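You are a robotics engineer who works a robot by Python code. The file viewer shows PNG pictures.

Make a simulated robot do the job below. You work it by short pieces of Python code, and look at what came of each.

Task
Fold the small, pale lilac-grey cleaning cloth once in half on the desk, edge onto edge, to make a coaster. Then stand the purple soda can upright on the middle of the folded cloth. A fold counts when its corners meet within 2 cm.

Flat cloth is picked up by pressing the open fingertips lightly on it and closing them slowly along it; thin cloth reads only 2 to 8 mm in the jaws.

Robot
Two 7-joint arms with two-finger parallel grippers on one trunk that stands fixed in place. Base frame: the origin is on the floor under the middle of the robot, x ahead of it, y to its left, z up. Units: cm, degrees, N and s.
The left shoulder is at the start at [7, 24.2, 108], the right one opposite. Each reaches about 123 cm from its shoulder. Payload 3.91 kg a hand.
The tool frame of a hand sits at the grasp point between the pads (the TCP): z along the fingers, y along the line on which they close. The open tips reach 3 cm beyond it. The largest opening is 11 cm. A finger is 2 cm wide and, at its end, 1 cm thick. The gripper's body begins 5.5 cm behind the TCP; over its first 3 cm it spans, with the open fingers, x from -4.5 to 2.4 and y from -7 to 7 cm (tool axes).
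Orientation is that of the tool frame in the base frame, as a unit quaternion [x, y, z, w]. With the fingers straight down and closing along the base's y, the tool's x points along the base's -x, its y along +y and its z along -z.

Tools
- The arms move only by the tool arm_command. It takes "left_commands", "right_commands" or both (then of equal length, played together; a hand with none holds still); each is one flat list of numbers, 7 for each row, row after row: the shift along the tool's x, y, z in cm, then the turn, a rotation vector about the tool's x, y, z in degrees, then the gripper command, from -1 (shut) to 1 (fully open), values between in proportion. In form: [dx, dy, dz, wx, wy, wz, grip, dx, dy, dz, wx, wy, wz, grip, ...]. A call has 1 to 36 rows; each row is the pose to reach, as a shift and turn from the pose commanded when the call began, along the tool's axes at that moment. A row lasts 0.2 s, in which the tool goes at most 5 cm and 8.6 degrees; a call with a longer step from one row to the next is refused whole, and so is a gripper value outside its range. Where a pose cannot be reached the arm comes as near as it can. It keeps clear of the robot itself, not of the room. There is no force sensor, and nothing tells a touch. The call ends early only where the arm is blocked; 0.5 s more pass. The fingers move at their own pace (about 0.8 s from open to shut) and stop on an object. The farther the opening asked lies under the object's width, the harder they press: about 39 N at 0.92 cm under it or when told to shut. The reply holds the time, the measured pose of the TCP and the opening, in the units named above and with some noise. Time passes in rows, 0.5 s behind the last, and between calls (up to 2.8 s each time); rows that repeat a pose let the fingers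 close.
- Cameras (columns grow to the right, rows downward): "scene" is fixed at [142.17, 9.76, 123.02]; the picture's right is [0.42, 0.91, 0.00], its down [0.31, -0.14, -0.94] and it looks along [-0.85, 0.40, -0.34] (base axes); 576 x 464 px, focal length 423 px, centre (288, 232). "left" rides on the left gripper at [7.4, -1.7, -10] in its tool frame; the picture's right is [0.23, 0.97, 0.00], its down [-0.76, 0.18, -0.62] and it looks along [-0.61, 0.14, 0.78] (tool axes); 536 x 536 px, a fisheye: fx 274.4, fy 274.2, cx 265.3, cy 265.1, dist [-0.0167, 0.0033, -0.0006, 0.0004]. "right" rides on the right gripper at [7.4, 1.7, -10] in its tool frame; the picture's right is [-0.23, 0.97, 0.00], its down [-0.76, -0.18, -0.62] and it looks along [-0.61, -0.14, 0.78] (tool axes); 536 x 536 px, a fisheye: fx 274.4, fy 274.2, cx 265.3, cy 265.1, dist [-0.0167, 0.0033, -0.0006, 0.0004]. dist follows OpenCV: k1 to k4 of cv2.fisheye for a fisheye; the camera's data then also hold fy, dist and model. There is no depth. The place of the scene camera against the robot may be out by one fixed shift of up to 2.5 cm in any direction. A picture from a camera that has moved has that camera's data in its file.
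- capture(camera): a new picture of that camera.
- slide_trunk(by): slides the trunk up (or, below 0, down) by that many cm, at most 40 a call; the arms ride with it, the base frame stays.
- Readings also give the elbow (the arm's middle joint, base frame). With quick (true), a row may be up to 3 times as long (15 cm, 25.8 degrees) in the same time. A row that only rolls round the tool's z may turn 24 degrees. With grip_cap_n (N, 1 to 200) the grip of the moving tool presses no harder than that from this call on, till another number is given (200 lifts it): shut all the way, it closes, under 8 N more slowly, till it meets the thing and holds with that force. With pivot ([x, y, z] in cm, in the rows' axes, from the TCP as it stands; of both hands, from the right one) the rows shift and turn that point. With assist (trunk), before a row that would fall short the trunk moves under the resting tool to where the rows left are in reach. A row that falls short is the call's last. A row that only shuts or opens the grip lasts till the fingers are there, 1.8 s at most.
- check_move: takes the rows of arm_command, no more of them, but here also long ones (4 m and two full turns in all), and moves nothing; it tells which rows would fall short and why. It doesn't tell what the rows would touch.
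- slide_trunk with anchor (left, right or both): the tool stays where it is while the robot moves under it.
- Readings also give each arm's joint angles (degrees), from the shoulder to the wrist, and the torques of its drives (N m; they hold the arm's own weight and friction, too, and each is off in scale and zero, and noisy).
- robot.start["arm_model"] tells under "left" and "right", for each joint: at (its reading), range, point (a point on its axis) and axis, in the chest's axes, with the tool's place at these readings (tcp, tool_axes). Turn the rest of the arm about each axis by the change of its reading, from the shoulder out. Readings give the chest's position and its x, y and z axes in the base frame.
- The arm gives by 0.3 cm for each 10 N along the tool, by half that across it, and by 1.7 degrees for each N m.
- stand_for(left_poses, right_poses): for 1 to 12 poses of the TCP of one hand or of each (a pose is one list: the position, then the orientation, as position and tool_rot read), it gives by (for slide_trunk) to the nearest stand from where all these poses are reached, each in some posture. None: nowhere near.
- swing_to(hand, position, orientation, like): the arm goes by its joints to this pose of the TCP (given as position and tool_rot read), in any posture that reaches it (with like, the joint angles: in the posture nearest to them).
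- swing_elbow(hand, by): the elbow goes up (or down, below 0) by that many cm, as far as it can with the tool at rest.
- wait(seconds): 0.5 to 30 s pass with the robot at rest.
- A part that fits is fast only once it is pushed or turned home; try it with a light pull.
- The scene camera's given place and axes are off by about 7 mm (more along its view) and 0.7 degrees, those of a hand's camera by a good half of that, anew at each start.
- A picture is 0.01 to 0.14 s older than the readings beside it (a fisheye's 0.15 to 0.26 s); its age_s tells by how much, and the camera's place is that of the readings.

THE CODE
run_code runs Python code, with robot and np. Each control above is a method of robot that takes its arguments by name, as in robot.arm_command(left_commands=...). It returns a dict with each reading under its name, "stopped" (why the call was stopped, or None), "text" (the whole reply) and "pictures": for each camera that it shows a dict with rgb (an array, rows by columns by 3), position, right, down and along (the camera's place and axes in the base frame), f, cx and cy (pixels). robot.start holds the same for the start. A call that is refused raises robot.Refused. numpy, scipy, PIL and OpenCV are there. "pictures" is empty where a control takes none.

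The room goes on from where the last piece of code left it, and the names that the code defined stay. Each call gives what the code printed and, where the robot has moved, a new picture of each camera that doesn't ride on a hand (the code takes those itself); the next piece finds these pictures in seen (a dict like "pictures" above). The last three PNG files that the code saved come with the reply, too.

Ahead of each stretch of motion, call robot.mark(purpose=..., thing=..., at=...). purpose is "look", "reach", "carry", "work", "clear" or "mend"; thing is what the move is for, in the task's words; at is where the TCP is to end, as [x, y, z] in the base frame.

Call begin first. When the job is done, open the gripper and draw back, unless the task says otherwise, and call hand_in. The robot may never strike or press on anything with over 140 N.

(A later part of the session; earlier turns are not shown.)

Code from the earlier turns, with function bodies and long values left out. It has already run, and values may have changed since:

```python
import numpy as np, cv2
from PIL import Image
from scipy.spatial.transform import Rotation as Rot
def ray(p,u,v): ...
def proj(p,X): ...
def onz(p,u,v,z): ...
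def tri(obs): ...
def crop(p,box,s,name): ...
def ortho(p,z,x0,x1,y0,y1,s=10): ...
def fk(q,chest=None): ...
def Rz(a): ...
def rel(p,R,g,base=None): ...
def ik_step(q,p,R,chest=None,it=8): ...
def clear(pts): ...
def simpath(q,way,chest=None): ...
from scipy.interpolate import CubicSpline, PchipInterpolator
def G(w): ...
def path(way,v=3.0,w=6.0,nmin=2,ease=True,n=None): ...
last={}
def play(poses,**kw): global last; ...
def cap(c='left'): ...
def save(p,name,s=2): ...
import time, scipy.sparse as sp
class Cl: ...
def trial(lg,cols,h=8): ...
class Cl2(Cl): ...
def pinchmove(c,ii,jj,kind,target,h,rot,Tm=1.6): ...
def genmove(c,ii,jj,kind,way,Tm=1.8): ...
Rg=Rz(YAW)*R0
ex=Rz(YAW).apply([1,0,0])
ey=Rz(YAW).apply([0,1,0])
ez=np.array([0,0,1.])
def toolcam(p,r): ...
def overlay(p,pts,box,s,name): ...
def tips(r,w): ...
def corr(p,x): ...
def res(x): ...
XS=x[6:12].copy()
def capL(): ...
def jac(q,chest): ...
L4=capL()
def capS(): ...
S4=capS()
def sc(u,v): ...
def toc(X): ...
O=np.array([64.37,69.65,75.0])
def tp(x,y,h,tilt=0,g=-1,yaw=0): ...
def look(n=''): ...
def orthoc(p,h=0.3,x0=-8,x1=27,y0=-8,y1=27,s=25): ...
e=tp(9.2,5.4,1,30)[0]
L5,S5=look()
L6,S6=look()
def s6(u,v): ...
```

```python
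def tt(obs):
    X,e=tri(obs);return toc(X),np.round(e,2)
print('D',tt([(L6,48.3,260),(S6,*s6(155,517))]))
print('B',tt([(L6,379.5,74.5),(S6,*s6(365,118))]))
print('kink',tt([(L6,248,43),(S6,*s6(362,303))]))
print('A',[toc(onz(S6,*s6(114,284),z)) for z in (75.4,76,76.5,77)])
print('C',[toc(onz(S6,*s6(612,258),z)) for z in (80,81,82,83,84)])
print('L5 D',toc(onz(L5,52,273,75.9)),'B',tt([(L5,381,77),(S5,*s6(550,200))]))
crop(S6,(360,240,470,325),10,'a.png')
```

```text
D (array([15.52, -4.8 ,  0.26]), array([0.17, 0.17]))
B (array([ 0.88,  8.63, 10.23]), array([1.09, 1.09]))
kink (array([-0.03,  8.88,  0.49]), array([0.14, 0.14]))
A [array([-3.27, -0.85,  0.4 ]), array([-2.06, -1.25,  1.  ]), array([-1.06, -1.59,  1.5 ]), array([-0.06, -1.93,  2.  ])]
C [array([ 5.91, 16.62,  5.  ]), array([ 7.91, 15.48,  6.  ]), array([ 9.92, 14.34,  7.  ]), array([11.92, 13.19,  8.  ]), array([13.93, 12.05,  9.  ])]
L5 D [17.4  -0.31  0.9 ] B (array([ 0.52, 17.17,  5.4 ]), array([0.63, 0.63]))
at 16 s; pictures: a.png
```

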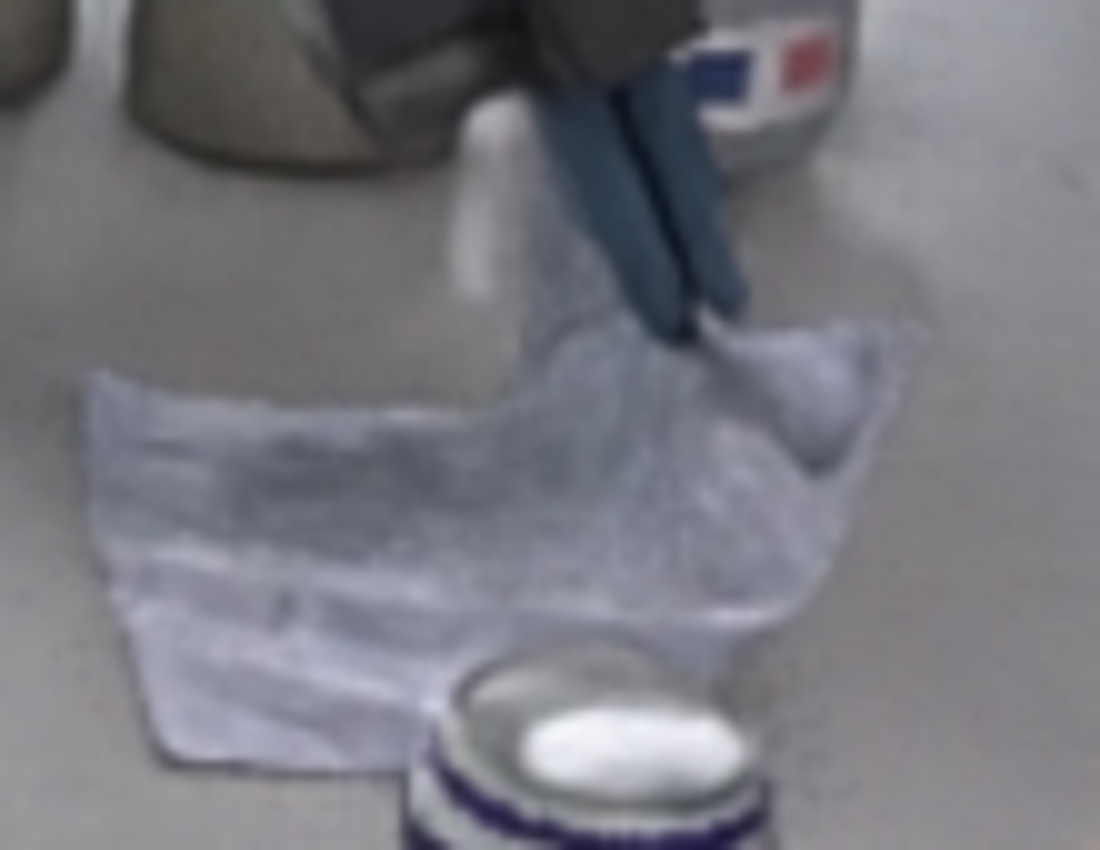

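```python
import copy
def start_sim(lg,mu):
    c=Cl2(lg,nx=13,ny=15,mu=mu,W=19.,H=21.);ny=c.ny
    tri3=np.array([[i*ny+j for j in (14,13,12)] for i in (6,)]);idx=tri3.ravel();p0=c.x[idx].copy();L=1.5
    tri3=np.array([[i*ny+j for j in (14,13,12)] for i in (5,6,7)]);idx=tri3.ravel();p0=c.x[idx].copy()
    sg=np.array([1,0,-1]*3)
    def f1(t):
        a=t*1.45;p=p0.copy();p[:,1]=19.5+sg*L*np.cos(a);p[:,2]=(sg==0)*L*np.sin(a);return p
    c.run(0.4,idx,f1);c.idx=idx;c.loc=f1(1)-[9.5,19.5,0];c.w=[19.5,0,0];return c
def go(c,way,T):
    W=np.array([c.w]+way,float);f=PchipInterpolator(np.linspace(0,1,len(W)),W)
    tab=[]
    for t in np.linspace(0,1,200):
        w=f(t);a=np.radians(w[2]);R=np.array([[1,0,0],[0,np.cos(a),-np.sin(a)],[0,np.sin(a),np.cos(a)]]);tab.append(c.loc@R.T+[9.5,w[0],w[1]])
    def f3(t):
        k=min(int(t*199),198);a=t*199-k;return tab[k]*(1-a)+tab[k+1]*a
    c.run(T,c.idx,f3);c.run(0.15,c.idx,lambda t:tab[-1]);c.w=way[-1]
def rep(c): return c.x[[0,c.ny-1,c.ny*(c.nx-1),-1]].round(1).tolist()
SIM={}
for lg,mu in ((2.0,0.3),(2.5,0.5),(3.0,0.5),(3.0,0.9)):
    c=start_sim(lg,mu);print(lg,mu,rep(c))
    go(c,[[18.8,1.8,3],[16.4,3.6,10]],0.7);print('   ',rep(c))
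    go(c,[[14.1,5.7,17],[10.4,6.8,26]],0.9);print('   ',rep(c));SIM[lg,mu]=c
print('seen (same origin): A y 1.5 -> -0.6 -> -3.3 mean; B (0.5,17.5,5.4) -> (1,10-12,10)')
```

```text
2.0 0.3 [[-0.0, 1.1, 0.0], [0.5, 22.2, 0.0], [19.0, 1.1, -0.0], [18.5, 22.2, 0.0]]
    [[-0.0, 1.3, 0.0], [1.6, 20.9, 3.6], [19.0, 1.3, -0.0], [17.4, 20.9, 3.6]]
    [[-0.0, 1.3, 0.0], [0.1, 10.6, 6.9], [19.0, 1.3, -0.0], [18.9, 10.6, 6.9]]
2.5 0.5 [[0.0, 1.0, 0.0], [0.4, 22.2, 0.0], [19.0, 1.0, 0.0], [18.6, 22.2, 0.0]]
    [[-0.0, 1.2, 0.0], [1.5, 20.8, 3.8], [19.0, 1.2, 0.0], [17.5, 20.8, 3.8]]
    [[-0.0, 1.2, 0.0], [0.4, 11.9, 8.6], [19.0, 1.2, 0.0], [18.6, 11.9, 8.6]]
3.0 0.5 [[0.0, 1.0, 0.0], [0.4, 22.1, 0.0], [19.0, 1.0, 0.0], [18.6, 22.1, -0.0]]
    [[-0.0, 1.2, 0.0], [1.4, 20.8, 4.1], [19.0, 1.2, 0.0], [17.6, 20.8, 4.1]]
    [[-0.0, 1.2, 0.0], [0.8, 12.9, 9.3], [19.0, 1.2, 0.0], [18.2, 12.9, 9.3]]
3.0 0.9 [[0.0, 0.8, 0.0], [0.3, 21.9, -0.0], [19.0, 0.8, -0.0], [18.7, 21.9, 0.0]]
    [[0.0, 1.0, 0.0], [1.3, 20.7, 4.0], [19.0, 1.0, -0.0], [17.7, 20.7, 4.0]]
    [[0.0, 1.0, 0.0], [0.8, 13.0, 9.3], [19.0, 1.0, -0.0], [18.2, 13.0, 9.3]]
seen (same origin): A y 1.5 -> -0.6 -> -3.3 mean; B (0.5,17.5,5.4) -> (1,10-12,10)
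at 16 s; pictures: none, as the robot has not moved
```

```python
way=[tp(8.7,7.0,6.6,38,yaw=-6),tp(8.2,4.5,5.6,50,yaw=-10)]
simpath(last['left_joint angles'],[(p.round(1).tolist(),R) for p,R,g in way+[tp(7.2,0,2.5,50,yaw=-10)]])
ps=path(way,v=1.5,w=5.5)
print(robot.check_move(left_commands=[float(x) for p in ps for x in rel(*p)])['text'])
r=play(ps)
L7,S7=look()
Image.fromarray(orthoc(L7,0.3,-10,25,-15,20)).save('c.png')
```

```text
[74.1, 71.9, 84.0] [-40. 134.  -2.  99.  73. -46.  25.] elbow [ 34.  63. 134.] {'big': 27.2, 'green': 29.4, 'straw': 27.4}
[72.5, 69.4, 82.5] [-42. 135.  -3. 107.  51. -53.  44.] elbow [ 35.  62. 134.] {'big': 27.9, 'green': 28.7, 'straw': 24.6}
[70.1, 65.4, 79.4] [-44. 135.  -1. 111.  48. -57.  50.] elbow [ 37.  62. 133.] {'big': 29.2, 'green': 28.7, 'straw': 22.8}
every row is in reach
stopped None t 17.7 pos [72.28, 69.27, 82.82] err [-0.2  -0.1   0.29] rot err [0.1 0.  0.2] w 0.21
 elbow [32.81, 64.21, 133.99] q [-39.2, 132.4, -1.6, 108.5, 50.0, -55.9, 42.0] tau [30.86, 27.52, 10.9, -5.08, -0.37, -0.51, 0.23] chest [1.14, 0.34, 107.83]
at 18 s; pictures: scene, a.png, b.png, c.png
```

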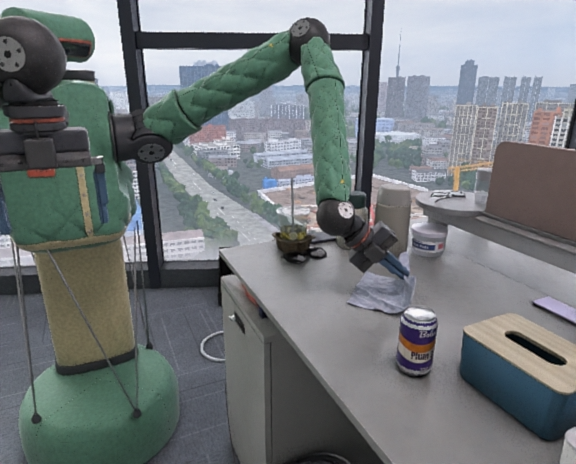

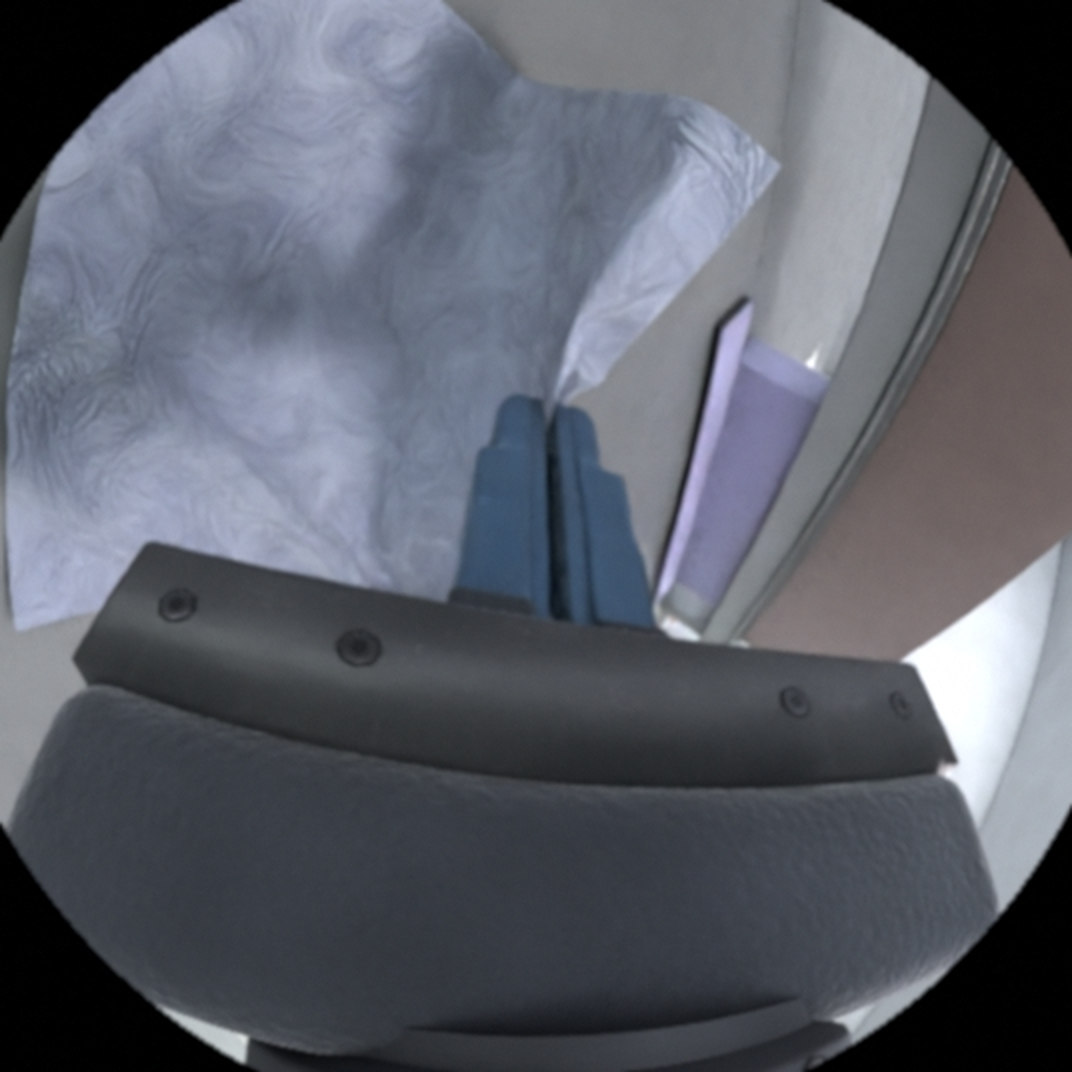

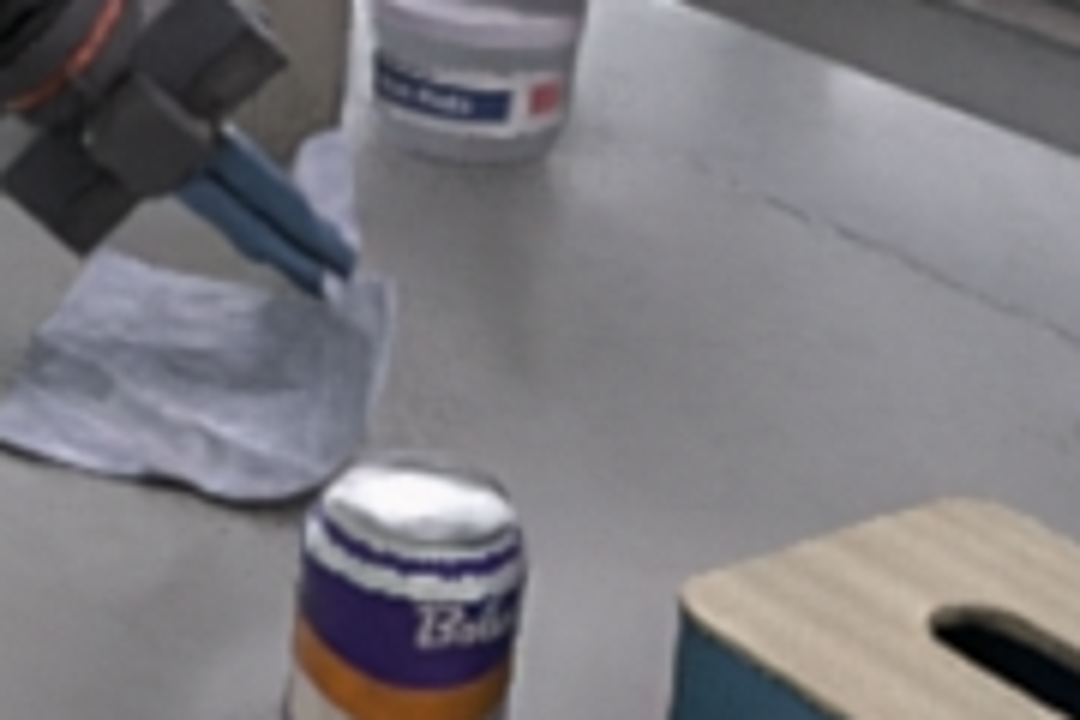

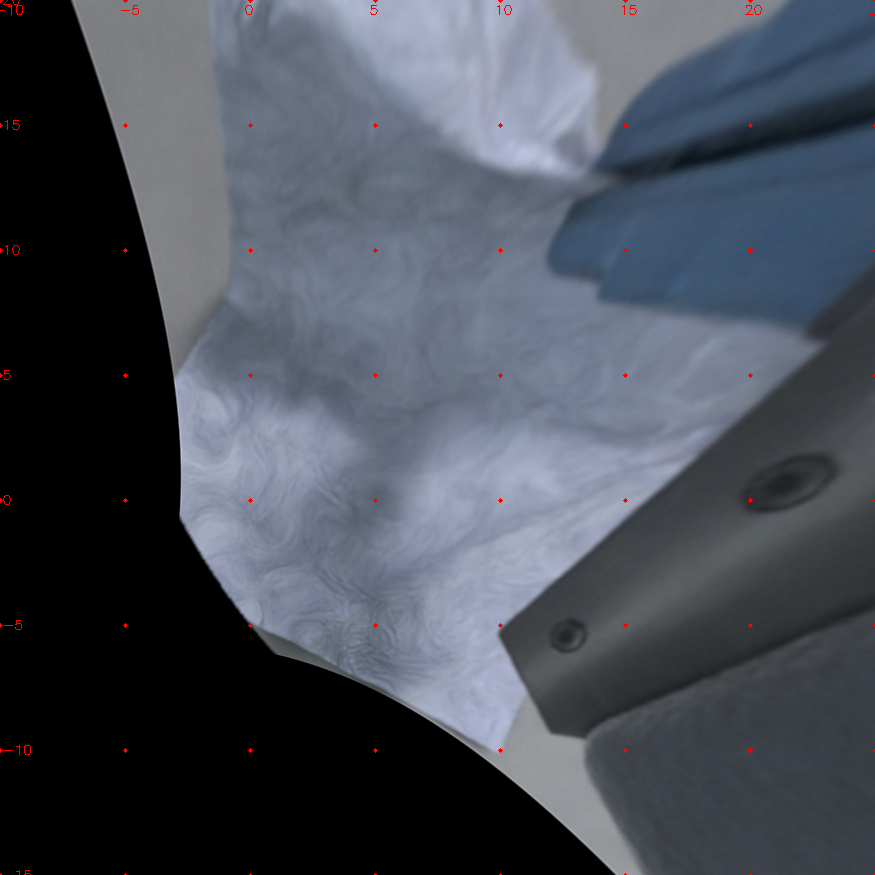

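```python
crop(S7,(335,235,435,325),10,'a.png')
print('D',tt([(L7,8,315),(S7,347.5,302)]))
print('B',tt([(L7,390,82),(S7,*s6(345,130))]))
print('kink',tt([(L7,259,37),(S7,*s6(300,300))]))
print('A',[toc(onz(S7,*s6(105,248),z)) for z in (75.4,76.5,77.5,78.5)])
print('C',[toc(onz(S7,*s6(393,280),z)) for z in (82,83,84,85)])
Rr=cap('right'); crop(Rr,(400,0,536,300),3,'b.png')
```

```text
D (array([ 9.61, -9.82,  0.73]), array([0.11, 0.11]))
B (array([0.08, 7.46, 8.79]), array([0.18, 0.18]))
kink (array([-0.91,  6.94,  0.75]), array([0.49, 0.49]))
A [array([-6.89, -0.17,  0.4 ]), array([-4.6 , -0.93,  1.5 ]), array([-2.52, -1.61,  2.5 ]), array([-0.44, -2.3 ,  3.5 ])]
C [array([10.82,  5.24,  7.  ]), array([12.8 ,  4.31,  8.  ]), array([14.78,  3.39,  9.  ]), array([16.77,  2.46, 10.  ])]
at 18 s; pictures: a.png, b.png
```

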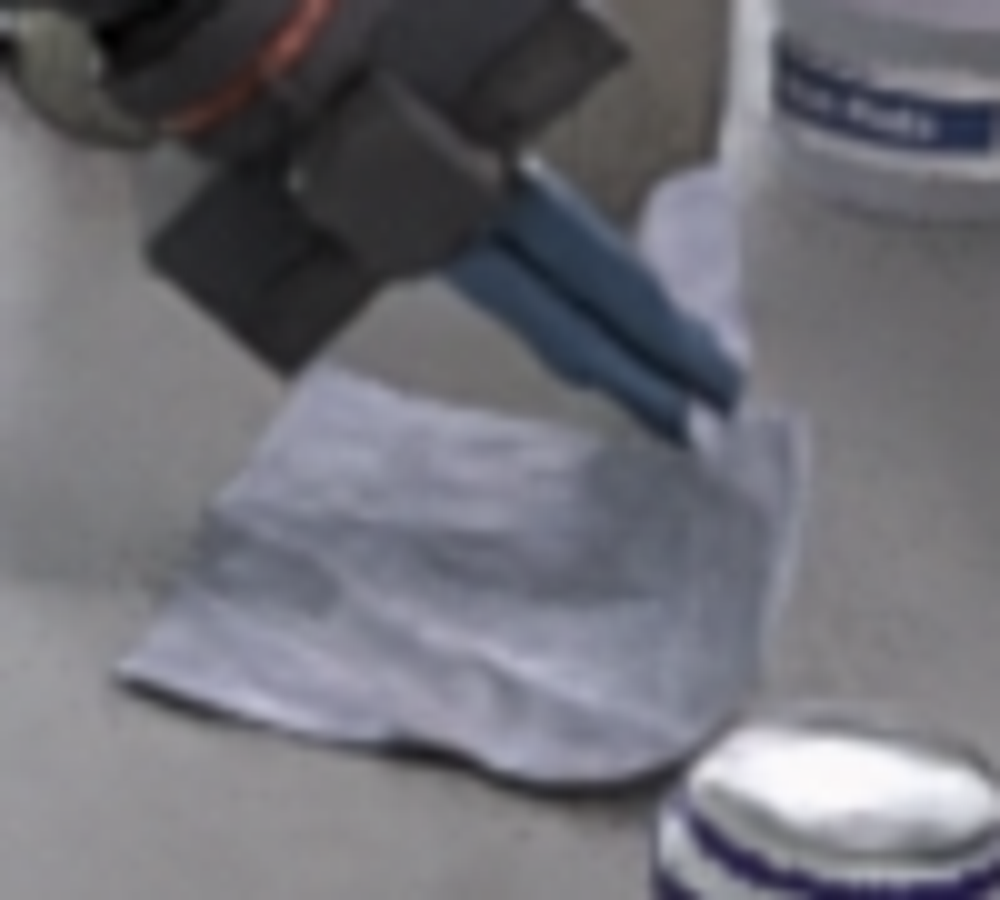

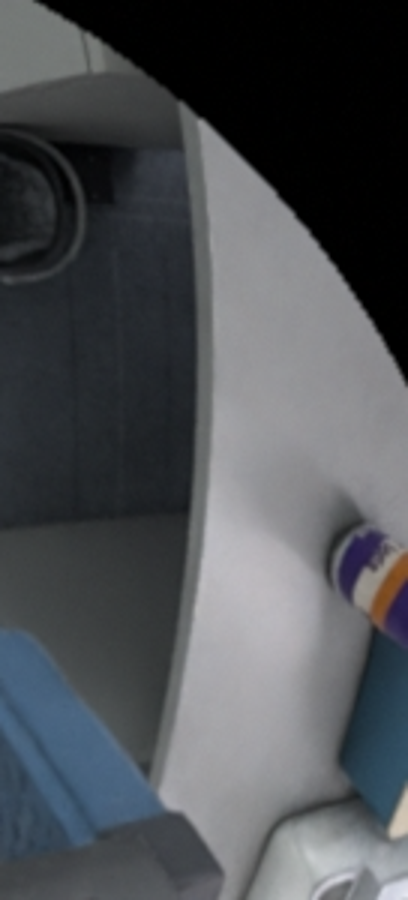

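```python
def start_sim2(lg,mu,sh,cols=(6,7),nx=14):
    c=Cl2(lg,nx=nx,ny=15,mu=mu,W=19.,H=21.);ny=c.ny
    du=np.abs(c.D@c.u);diag=(du[:,0]>.1)&(du[:,1]>.1)
    c.k=np.where(diag,6e5*sh,6e5)
    if lg>3.2: c.dt=1.5e-4
    tri3=np.array([[i*ny+j for j in (14,13,12)] for i in cols]);idx=tri3.ravel();p0=c.x[idx].copy();L=1.5
    sg=np.array([1,0,-1]*len(cols))
    def f1(t):
        a=t*1.45;p=p0.copy();p[:,1]=19.5+sg*L*np.cos(a);p[:,2]=(sg==0)*L*np.sin(a);return p
    c.run(0.4,idx,f1);c.idx=idx;c.loc=f1(1)-[9.5,19.5,0];c.w=[19.5,0,0];return c
def rep2(c):
    B=c.x[c.ny-1]-[9.5,c.w[0],c.w[1]];mid=c.x[(c.nx//2)*c.ny]
    return 'Brel',B.round(1).tolist(),'deficit',round(18-(c.w[0]-mid[1]),1)
print('seen: Brel (-8,3,0..1.5) 0 | (-8.6,1.8,1.6) 1.4 | (-8.3,0..2,3) 4.3 | (-8.4,1.6,2.9) 5.6')
t0=time.time()
for lg,mu,sh in ((2.0,0.15,0.01),(2.5,0.2,0.01),(3.0,0.3,0.01),(3.0,0.3,1),(4.0,0.4,0.02),(4.0,0.2,1)):
    c=start_sim2(lg,mu,sh);out=[rep2(c)]
    go(c,[[18.8,1.8,3],[16.4,3.85,10]],0.6);out.append(rep2(c))
    go(c,[[14.1,5.9,17],[10.4,7,26]],0.8);out.append(rep2(c))
    go(c,[[7.9,6.8,38],[5.3,5.9,50]],0.8);out.append(rep2(c));SIM[lg,mu,sh]=c
    print(lg,mu,sh,[(o[1],o[3]) for o in out],round(time.time()-t0))
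```

```text
seen: Brel (-8,3,0..1.5) 0 | (-8.6,1.8,1.6) 1.4 | (-8.3,0..2,3) 4.3 | (-8.4,1.6,2.9) 5.6
2.0 0.15 0.01 [([-9.1, 1.5, 0.0], np.float64(-0.4)), ([-6.5, 4.3, -3.8], np.float64(1.7)), ([-3.3, 6.6, -3.7], np.float64(6.2)), ([-2.6, 6.3, -4.0], np.float64(8.9))] 5
2.5 0.2 0.01 [([-9.1, 1.5, 0.0], np.float64(-0.5)), ([-7.0, 4.3, -3.1], np.float64(1.6)), ([-6.3, 6.4, -0.7], np.float64(6.5)), ([-8.1, -1.7, -3.1], np.float64(11.4))] 10
3.0 0.3 0.01 [([-9.1, 1.5, -0.0], np.float64(-0.6)), ([-7.4, 4.2, -2.5], np.float64(1.7)), ([-7.5, 5.1, 0.7], np.float64(7.1)), ([-9.0, -1.1, -0.4], np.float64(12.2))] 15
3.0 0.3 1 [([-9.1, 2.7, 0.0], np.float64(-0.4)), ([-8.1, 4.7, -0.1], np.float64(2.8)), ([-8.7, 2.6, 2.6], np.float64(8.7)), ([-9.4, -1.1, 1.0], np.float64(13.8))] 19
4.0 0.4 0.02 [([-9.2, 1.5, 0.0], np.float64(-0.7)), ([-7.9, 4.3, -1.5], np.float64(1.5)), ([-7.9, 4.4, 1.8], np.float64(7.3)), ([-8.8, 0.8, 3.0], np.float64(12.4))] 27
4.0 0.2 1 [([-9.1, 2.7, 0.0], np.float64(-0.4)), ([-8.6, 3.8, -0.6], np.float64(1.3)), ([-8.6, 3.8, 1.0], np.float64(4.1)), ([-8.9, 2.7, 2.0], np.float64(3.8))] 36
at 18 s; pictures: none, as the robot has not moved
```

```python
base=SIM[4.0,0.2,1]
def prof(c,im,col):
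    for i,th in ((c.nx//2,2),(0,1)):
        p=c.x[i*c.ny:(i+1)*c.ny];cv2.polylines(im,[np.int32(np.c_[250+p[:,1]*10,130-p[:,2]*10])],False,col,th)
tests={'tilt':[([[4.5,7,65],[3,7,80]],0.8),([[0,5.5,75],[-2,4,68]],0.8),([[-4,2.5,60],[-6,1.2,53]],0.8)],
'low':[([[4,4,55],[3,2.5,58]],0.8),([[0,2,58],[-2,2,58]],0.8),([[-4,1.5,56],[-6,1.2,53]],0.8)],
'quick':[([[0,5,62],[-3,3,60]],0.3),([[-3.5,2,58],[-4,1.2,53]],0.5)],
'high':[([[4,9,70],[2,10,90]],0.8),([[0,8,88],[-2,6,75]],0.8),([[-4,3,62],[-6,1.2,53]],0.8)]}
ims=[];t0=time.time()
for n,steps in tests.items():
    c=copy.deepcopy(base);c.mu=0.27;im=np.full((150,450,3),255,np.uint8);prof(c,im,(0,0,0));out=[]
    for (w,T),col in zip(steps,((255,0,0),(0,160,0),(0,0,255))):
        go(c,w,T);prof(c,im,col);out.append(float(rep2(c)[3]))
    c.run(0.7);prof(c,im,(255,0,255));print(n,out,rep(c),round(time.time()-t0));ims.append(im)
Image.fromarray(np.vstack(ims)).resize((900,1200)).save('a.png')
```

```text
tilt [6.1, 11.1, 15.1] [[-0.2, -8.8, 0.0], [-0.1, -7.7, 0.2], [18.8, -9.0, 0.0], [18.9, -7.8, 0.2]] 13
low [4.9, 9.9, 13.9] [[-0.2, -10.0, 0.0], [-0.1, -7.3, 0.2], [18.8, -10.2, 0.0], [18.9, -7.4, 0.2]] 26
quick [12.0, 13.0] [[-0.2, -8.9, 0.0], [-0.1, -4.8, 0.7], [18.8, -9.1, 0.0], [18.9, -5.1, 0.6]] 33
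high [7.2, 11.2, 15.2] [[-0.2, -8.6, 0.0], [-0.1, -7.7, 0.2], [18.8, -9.0, 0.0], [18.9, -7.9, 0.2]] 47
at 18 s; pictures: a.png
```

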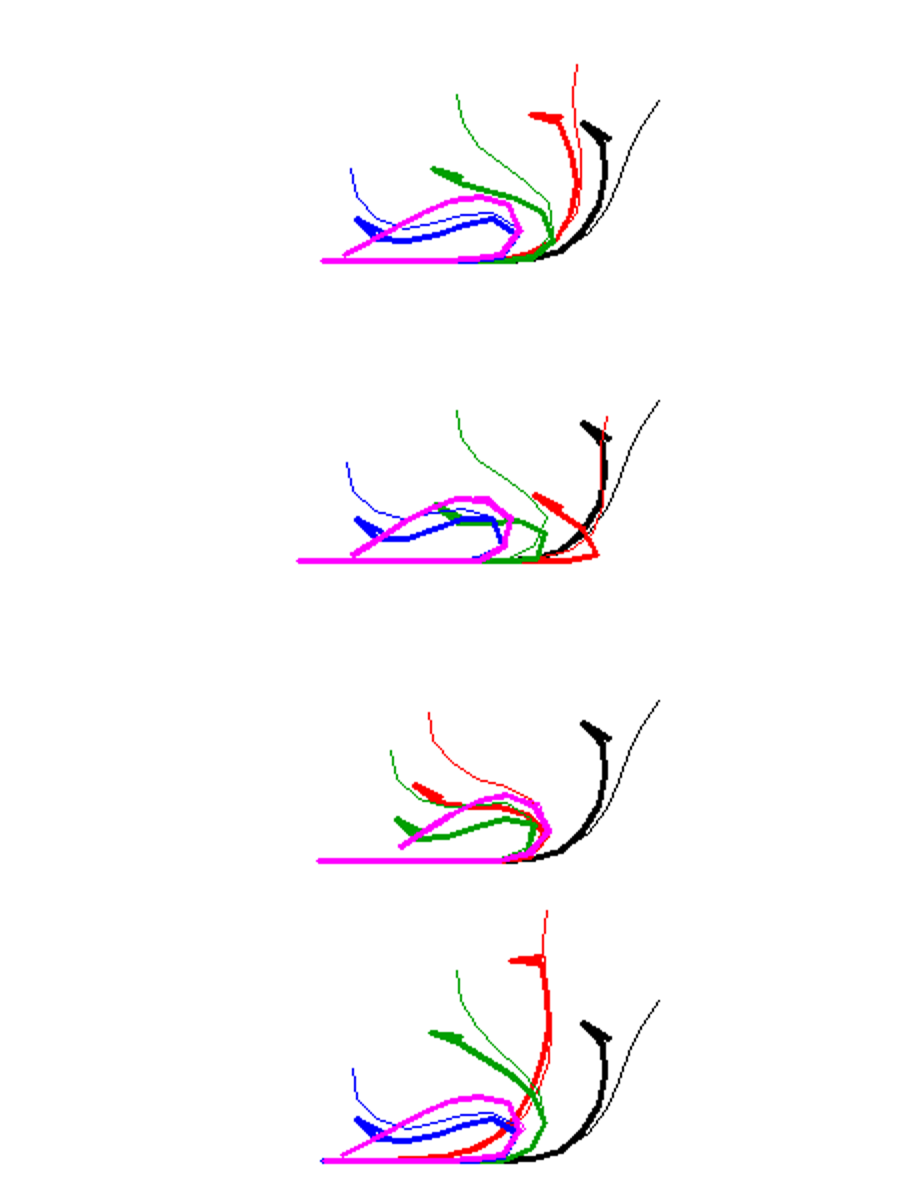

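```python
way=[tp(7.4,3.0,5.8,62,yaw=-14),tp(6.0,0.6,4.3,65,yaw=-21)]
simpath(last['left_joint angles'],[(p.round(1).tolist(),R) for p,R,g in way+[tp(3,-3,1.5,52,yaw=-32)]])
ps=path(way,v=1.8,w=6)
print(len(ps),robot.check_move(left_commands=[float(x) for p in ps for x in rel(*p)])['text'])
r=play(ps)
def look(n=''):
    L=capL();Sx=capS();save(L,'a.png');crop(Sx,(310,230,440,330),8,'b.png');return L,Sx
def s8(u,v): return (310+u/8-.5,230+v/8-.5)
L8,S8=look()
Image.fromarray(orthoc(L8,0.3,-15,20,-18,17)).save('c.png')
```

```text
[70.9, 68.0, 82.2] [-44. 133.  -1. 112.  34. -65.  52.] elbow [ 35.  64. 132.] {'big': 27.4, 'green': 26.7, 'straw': 21.1}
[68.6, 66.3, 80.6] [-44. 131.  -3. 116.  23. -67.  56.] elbow [ 34.  65. 131.] {'big': 26.4, 'green': 24.6, 'straw': 17.6}
[64.5, 64.4, 78.3] [-36. 129. -11. 121.  19. -51.  50.] elbow [ 30.  67. 133.] {'big': 25.0, 'green': 22.0, 'straw': 14.1}
5 every row is in reach
stopped None t 19.4 pos [68.41, 66.18, 80.88] err [-0.14 -0.07  0.31] rot err [ 0.1 -0.1 -0.1] w 0.21
 elbow [33.15, 65.2, 131.62] q [-41.4, 130.8, -4.7, 118.1, 22.2, -67.9, 56.0] tau [28.91, 25.17, 11.27, -3.85, -0.33, -0.53, 0.04] chest [1.11, 0.34, 107.85]
at 19 s; pictures: scene, a.png, b.png, c.png
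```

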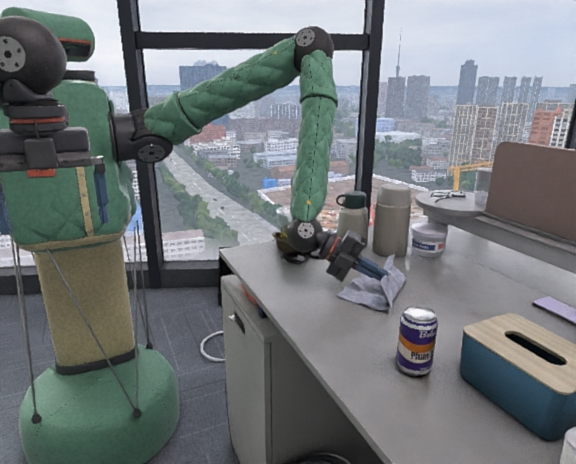

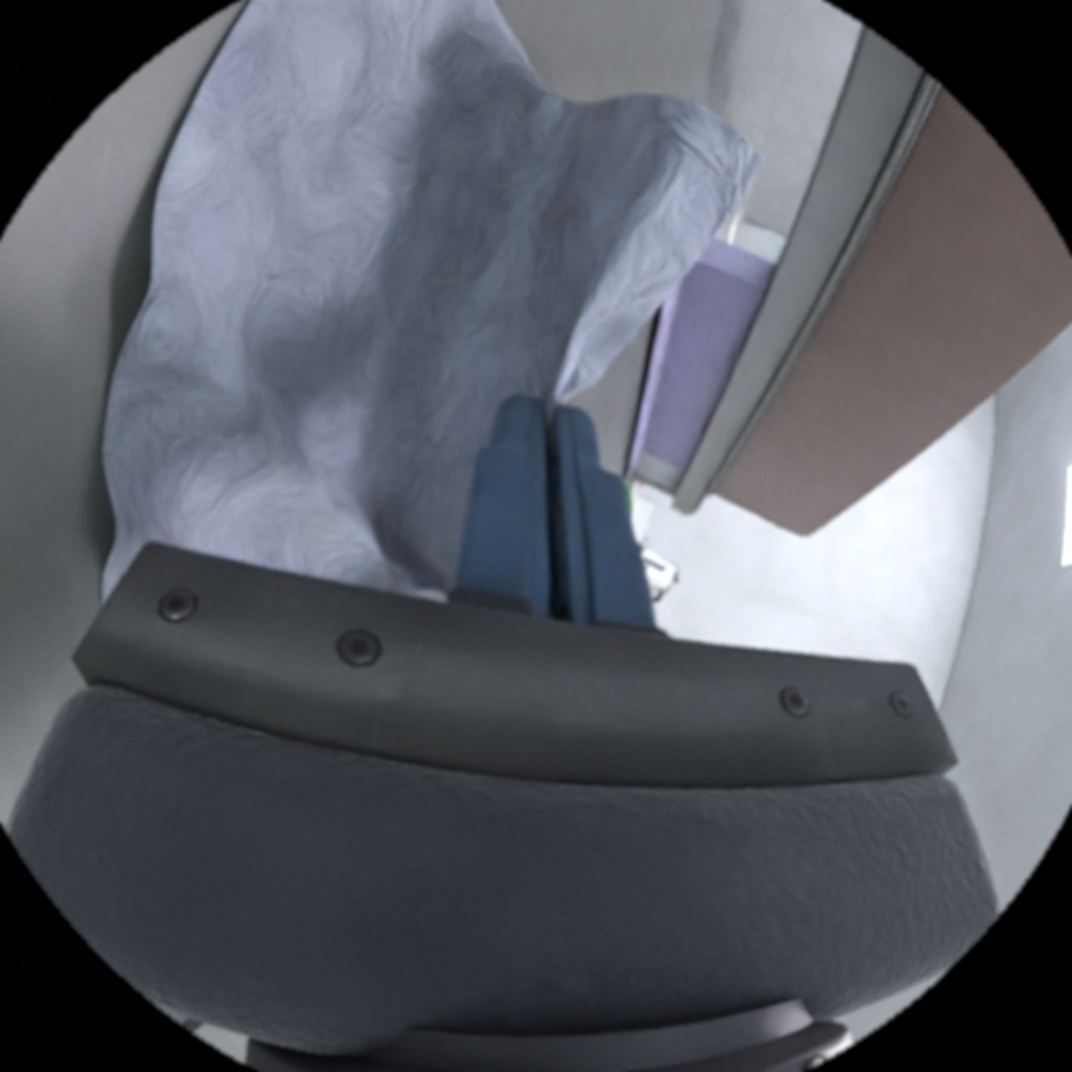

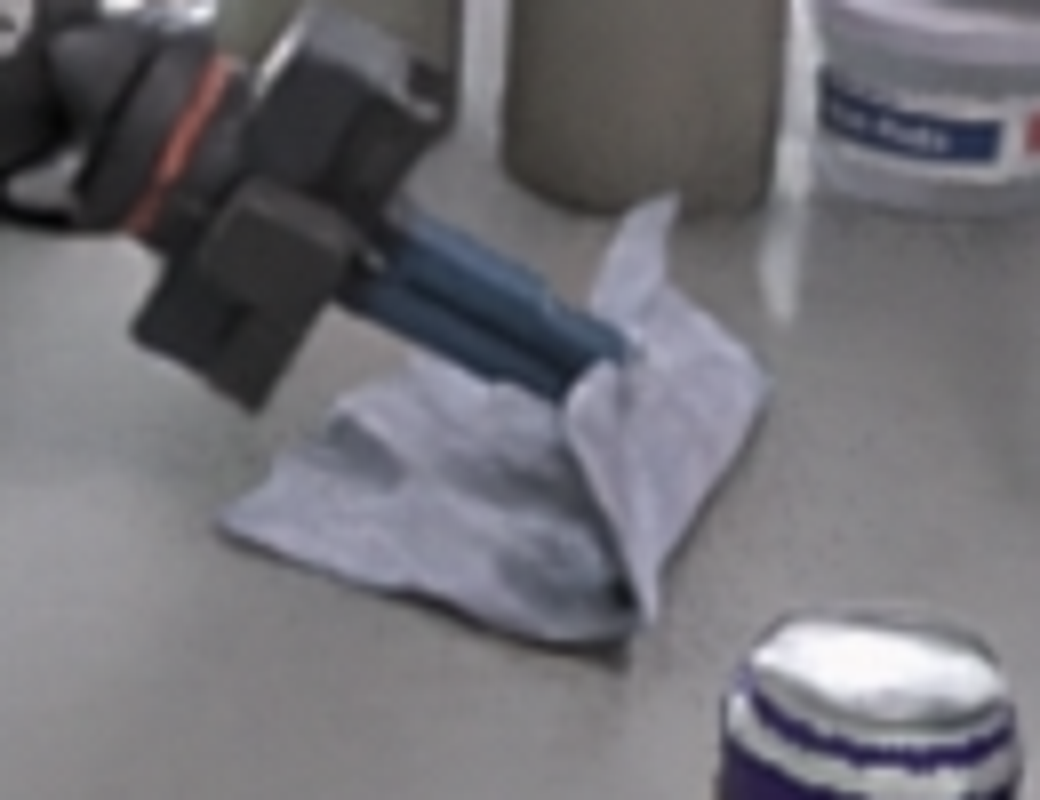

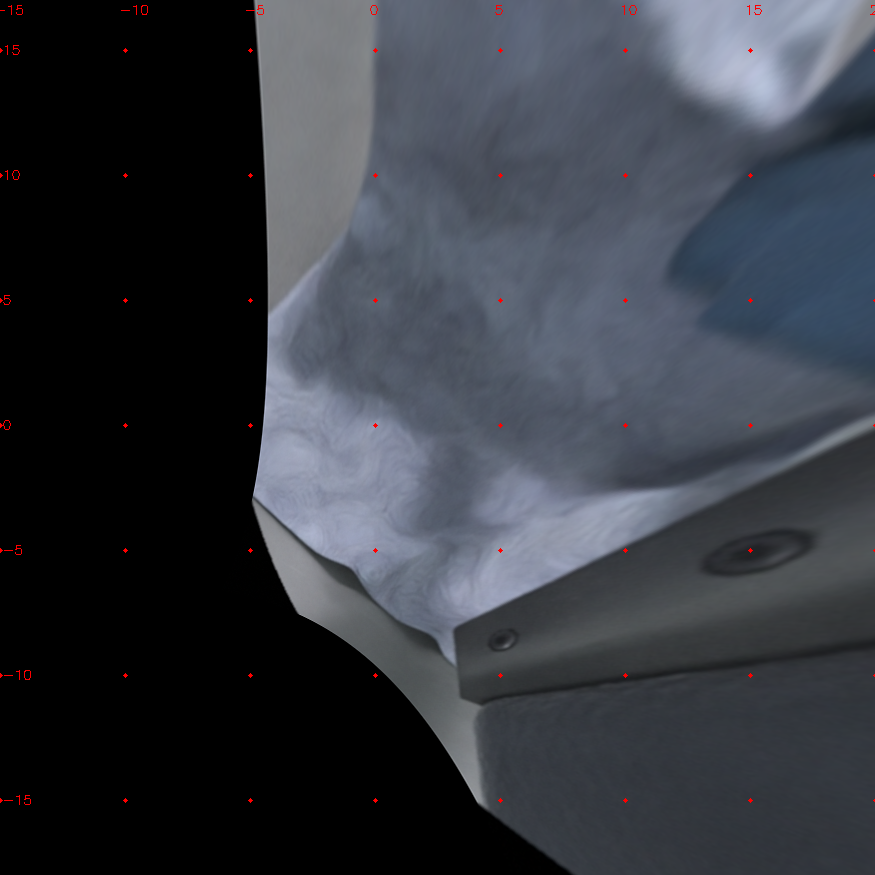

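```python
print('D',[toc(onz(S8,*s8(218,522),z)) for z in (75.3,75.8)])
print('A?',[toc(onz(S8,*s8(410,352),z)) for z in (75.3,75.8)])
print('hingeDC',[toc(onz(S8,*s8(645,630),z)) for z in (75.3,76,76.5)])
print('hingeAB',[toc(onz(S8,*s8(770,385),z)) for z in (75.3,76,77)],tt([(L8,275,47),(S8,*s8(770,385))]))
print('B',tt([(L8,381,79),(S8,*s8(672,193))]))
print('C',[toc(onz(S8,*s8(605,365),z)) for z in (80,81,82,83)])
print('DC edge',[toc(onz(S8,*s8(*k),75.4)) for k in ((300,565),(420,598),(520,640),(600,645))])
print('AD edge',[toc(onz(L8,*k,75.4)) for k in ((123,2),(100,45),(80,90),(53,220),(52,295))])
print('AB edge',[toc(onz(L8,*k,75.3)) for k in ((248,2),(258,22),(268,40))])
crop(S8,(330,245,415,320),12,'a.png')
```

```text
D [array([  5.18, -11.19,   0.3 ]), array([  6.1 , -11.42,   0.8 ])]
A? [array([-5.66, -2.24,  0.3 ]), array([-4.64, -2.56,  0.8 ])]
hingeDC [array([12.78, -0.68,  0.3 ]), array([13.95, -1.16,  1.  ]), array([14.79, -1.49,  1.5 ])]
hingeAB [array([-1.91,  8.69,  0.3 ]), array([-0.53,  8.09,  1.  ]), array([1.45, 7.22, 2.  ])] (array([-1.  ,  8.21,  0.53]), array([0.23, 0.23]))
B (array([-1.48,  4.62,  7.43]), array([0.01, 0.01]))
C [array([5.5 , 0.26, 5.  ]), array([ 7.51, -0.51,  6.  ]), array([ 9.53, -1.28,  7.  ]), array([11.54, -2.04,  8.  ])]
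DC edge [array([ 8.2 , -9.45,  0.4 ]), array([10.48, -6.52,  0.4 ]), array([13.08, -4.4 ,  0.4 ]), array([13.6 , -2.28,  0.4 ])]
AD edge [array([-4.83, -2.97,  0.4 ]), array([-3.6 , -4.02,  0.4 ]), array([-2.49, -5.03,  0.4 ]), array([ 0.71, -7.62,  0.4 ]), array([ 2.96, -9.41,  0.4 ])]
AB edge [array([-4.16,  4.57,  0.3 ]), array([-2.89,  5.74,  0.3 ]), array([-1.56,  7.12,  0.3 ])]
at 19 s; pictures: a.png
```

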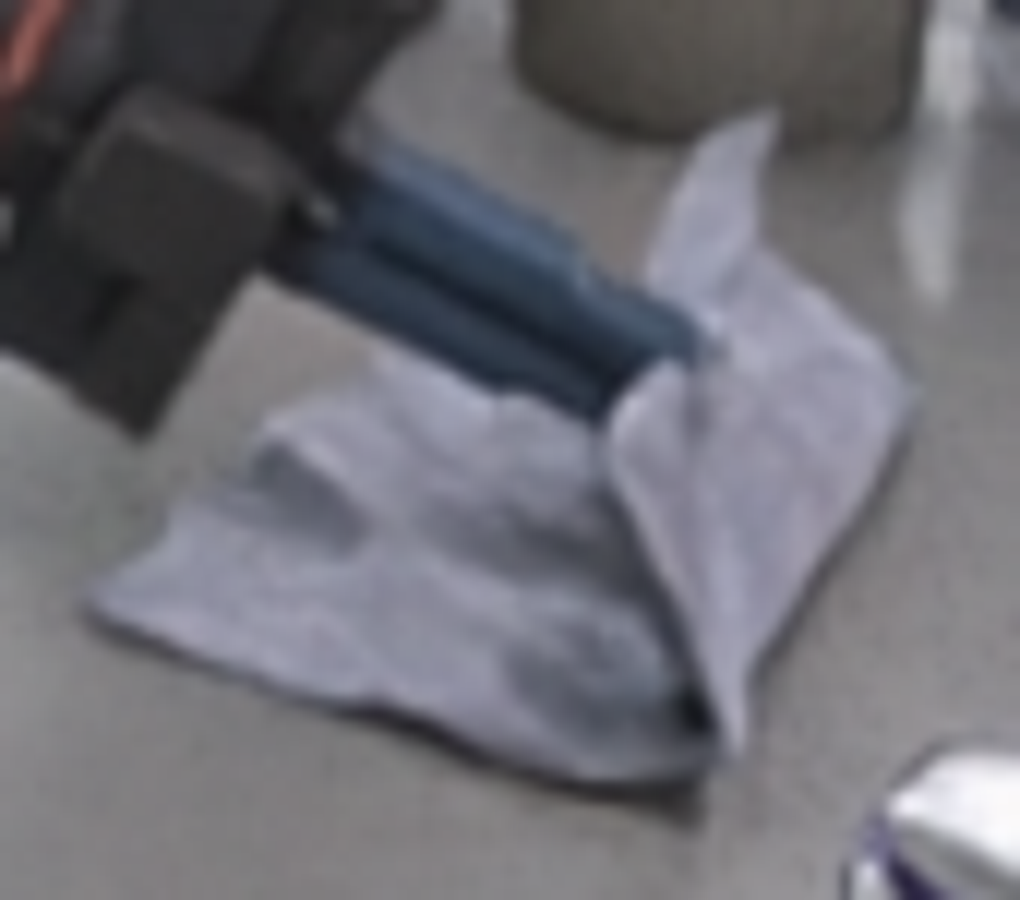

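```python
way=[tp(4.4,-0.2,3.3,61,yaw=-29),tp(2.4,-1.2,2.4,56,yaw=-37)]
simpath(last['left_joint angles'],[(p.round(1).tolist(),R) for p,R,g in way])
ps=path(way,v=1.3,w=4.5)
print(len(ps),robot.check_move(left_commands=[float(x) for p in ps for x in rel(*p)])['text'])
r=play(ps)
L9,S9=look()
Image.fromarray(orthoc(L9,0.3,-15,20,-18,17)).save('c.png')
```

```text
[66.6, 66.3, 79.8] [-39. 129.  -8. 119.  15. -59.  54.] elbow [ 31.  67. 132.] {'big': 24.6, 'green': 22.0, 'straw': 14.7}
[64.2, 66.3, 79.1] [-34. 127. -15. 121.   9. -50.  52.] elbow [ 28.  68. 132.] {'big': 22.8, 'green': 19.5, 'straw': 12.2}
6 every row is in reach
stopped None t 21.7 pos [64.11, 66.34, 79.3] err [-0.13 -0.    0.22] rot err [ 0.1 -0.3  0.1] w 0.21
 elbow [26.28, 68.4, 132.91] q [-31.1, 126.5, -16.3, 122.1, 8.7, -51.0, 51.9] tau [22.38, 30.6, 10.48, -2.05, -0.36, -0.72, 0.08] chest [0.95, 0.38, 107.87]
at 22 s; pictures: scene, a.png, b.png, c.png
```

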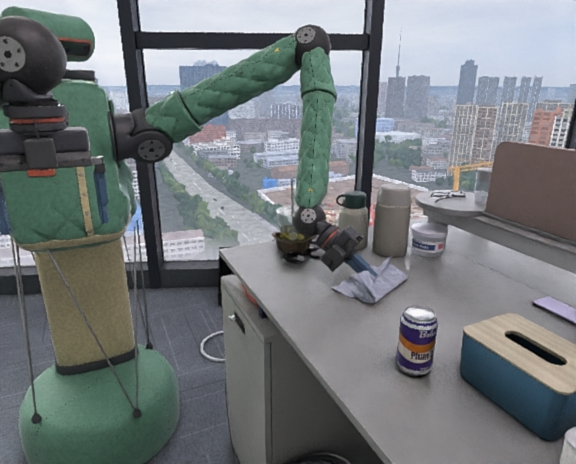

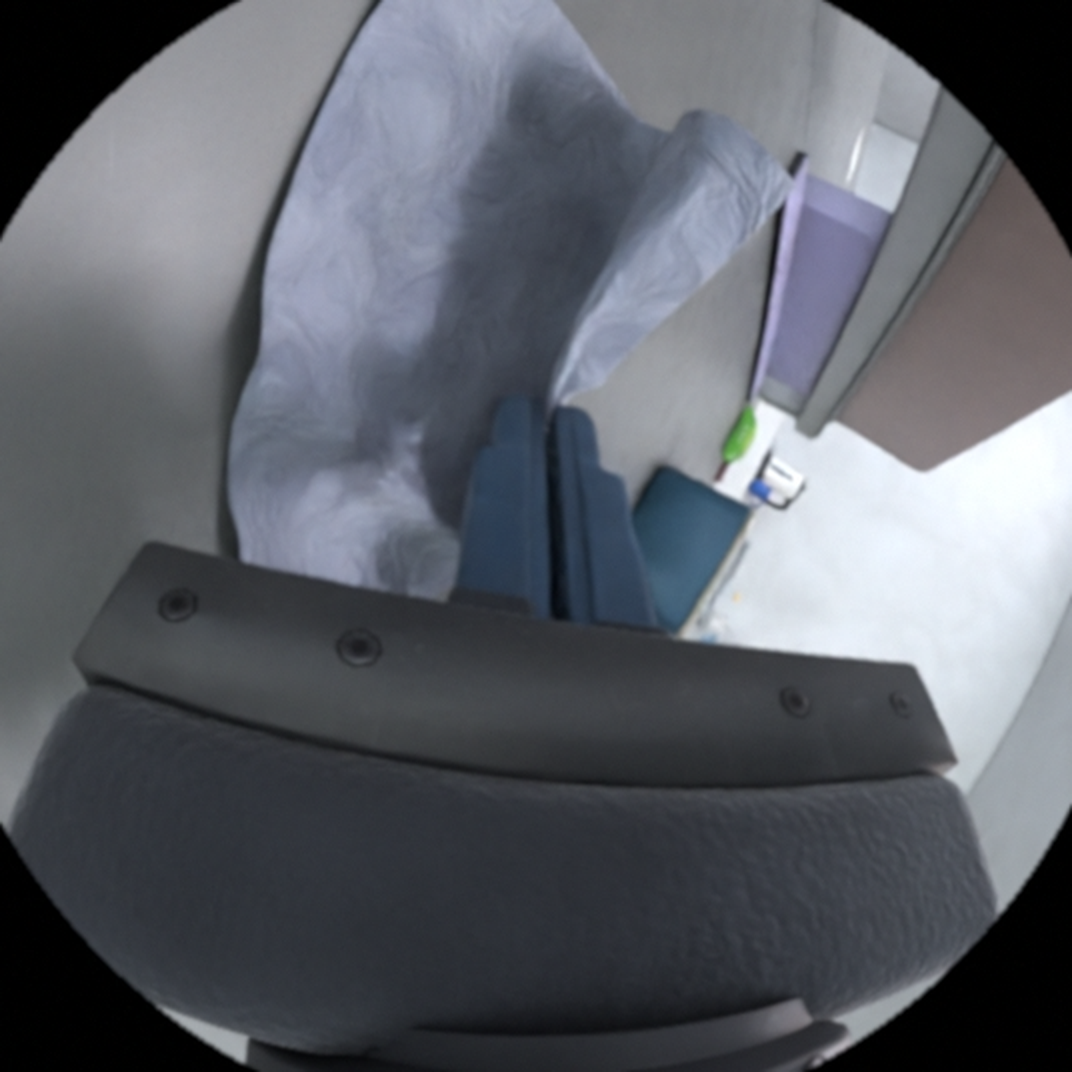

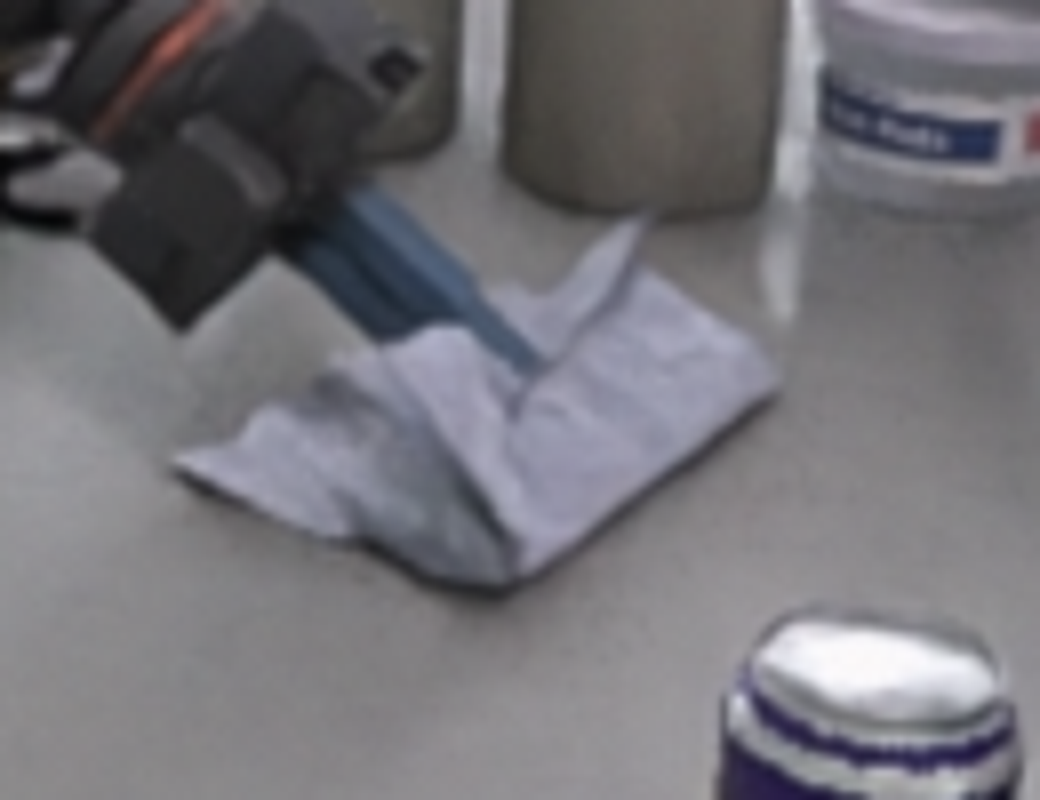

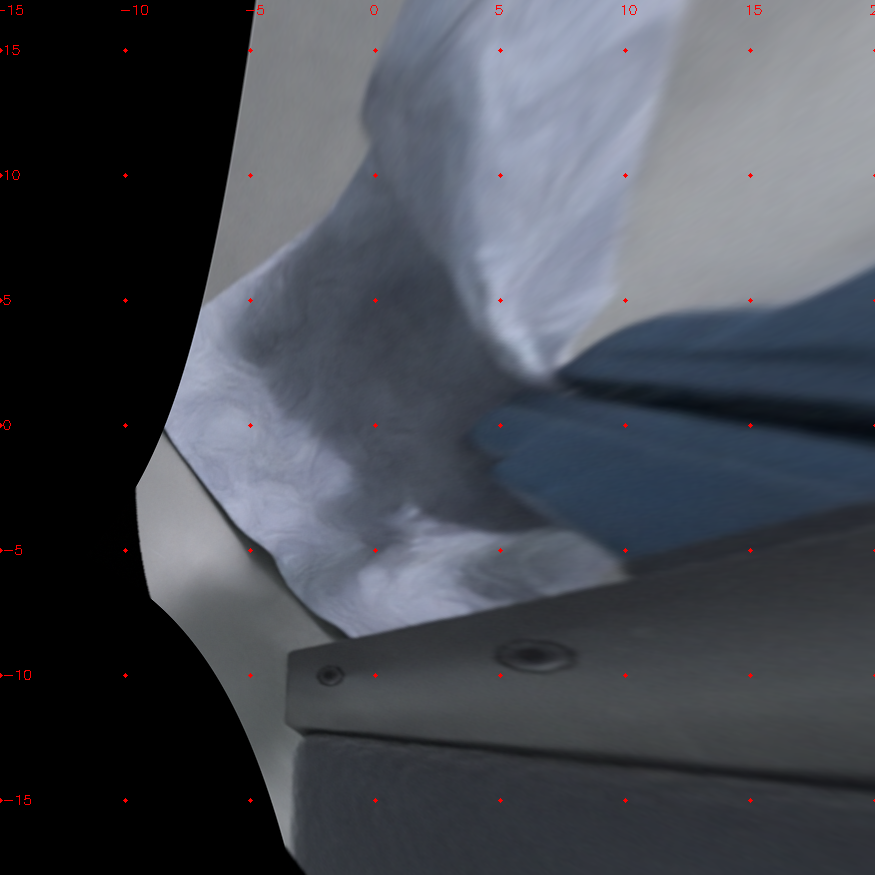

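```python
print('D',[toc(onz(S9,*s8(172,460),z)) for z in (75.3,75.8)])
print('A?',[toc(onz(S9,*s8(490,288),z)) for z in (75.3,75.8)])
print('hingeDC',[toc(onz(S9,*s8(518,575),z)) for z in (75.3,76,76.5)])
print('hingeAB',[toc(onz(S9,*s8(778,380),z)) for z in (75.3,76,77)],tt([(L9,320,61),(S9,*s8(778,380))]))
print('B',tt([(L9,396,88),(S9,*s8(655,212))]))
print('C',[toc(onz(S9,*s8(465,328),z)) for z in (78,79,80,81,82)])
print('C2',[toc(onz(S9,*s8(380,350),z)) for z in (78,79,80,81,82)])
print('DC edge',[toc(onz(S9,*s8(*k),75.4)) for k in ((250,502),(330,540),(420,575),(490,588))])
print('AD edge',[toc(onz(L9,*k,75.4)) for k in ((189,2),(160,55),(136,120),(116,220),(121,278))])
print('AB edge',[toc(onz(L9,*k,75.3)) for k in ((278,2),(295,27),(310,50))])
crop(S9,(325,245,415,315),12,'a.png')
```

```text
D [array([  1.08, -11.71,   0.3 ]), array([  2.03, -11.94,   0.8 ])]
A? [array([-10.36,   1.93,   0.3 ]), array([-9.29,  1.57,  0.8 ])]
hingeDC [array([ 9.33, -3.27,  0.3 ]), array([10.55, -3.71,  1.  ]), array([11.41, -4.01,  1.5 ])]
hingeAB [array([-2.23,  9.09,  0.3 ]), array([-0.85,  8.48,  1.  ]), array([1.13, 7.6 , 2.  ])] (array([-1.65,  8.77,  0.45]), array([0.15, 0.15]))
B (array([-3.44,  4.92,  6.07]), array([0.14, 0.14]))
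C [array([-1.66, -1.74,  3.  ]), array([ 0.42, -2.43,  4.  ]), array([ 2.51, -3.12,  5.  ]), array([ 4.59, -3.81,  6.  ]), array([ 6.67, -4.5 ,  7.  ])]
C2 [array([-0.38, -4.86,  3.  ]), array([ 1.67, -5.48,  4.  ]), array([ 3.73, -6.1 ,  5.  ]), array([ 5.78, -6.72,  6.  ]), array([ 7.84, -7.35,  7.  ])]
DC edge [array([  4.24, -10.  ,   0.4 ]), array([ 6.83, -8.2 ,  0.4 ]), array([ 9.18, -6.15,  0.4 ]), array([10.15, -4.36,  0.4 ])]
AD edge [array([-8.41, -0.26,  0.4 ]), array([-7.13, -2.06,  0.4 ]), array([-5.69, -3.88,  0.4 ]), array([-3.31, -6.64,  0.4 ]), array([-1.09, -8.38,  0.4 ])]
AB edge [array([-6.82,  4.83,  0.3 ]), array([-4.98,  6.06,  0.3 ]), array([-2.93,  7.49,  0.3 ])]
at 22 s; pictures: a.png
```

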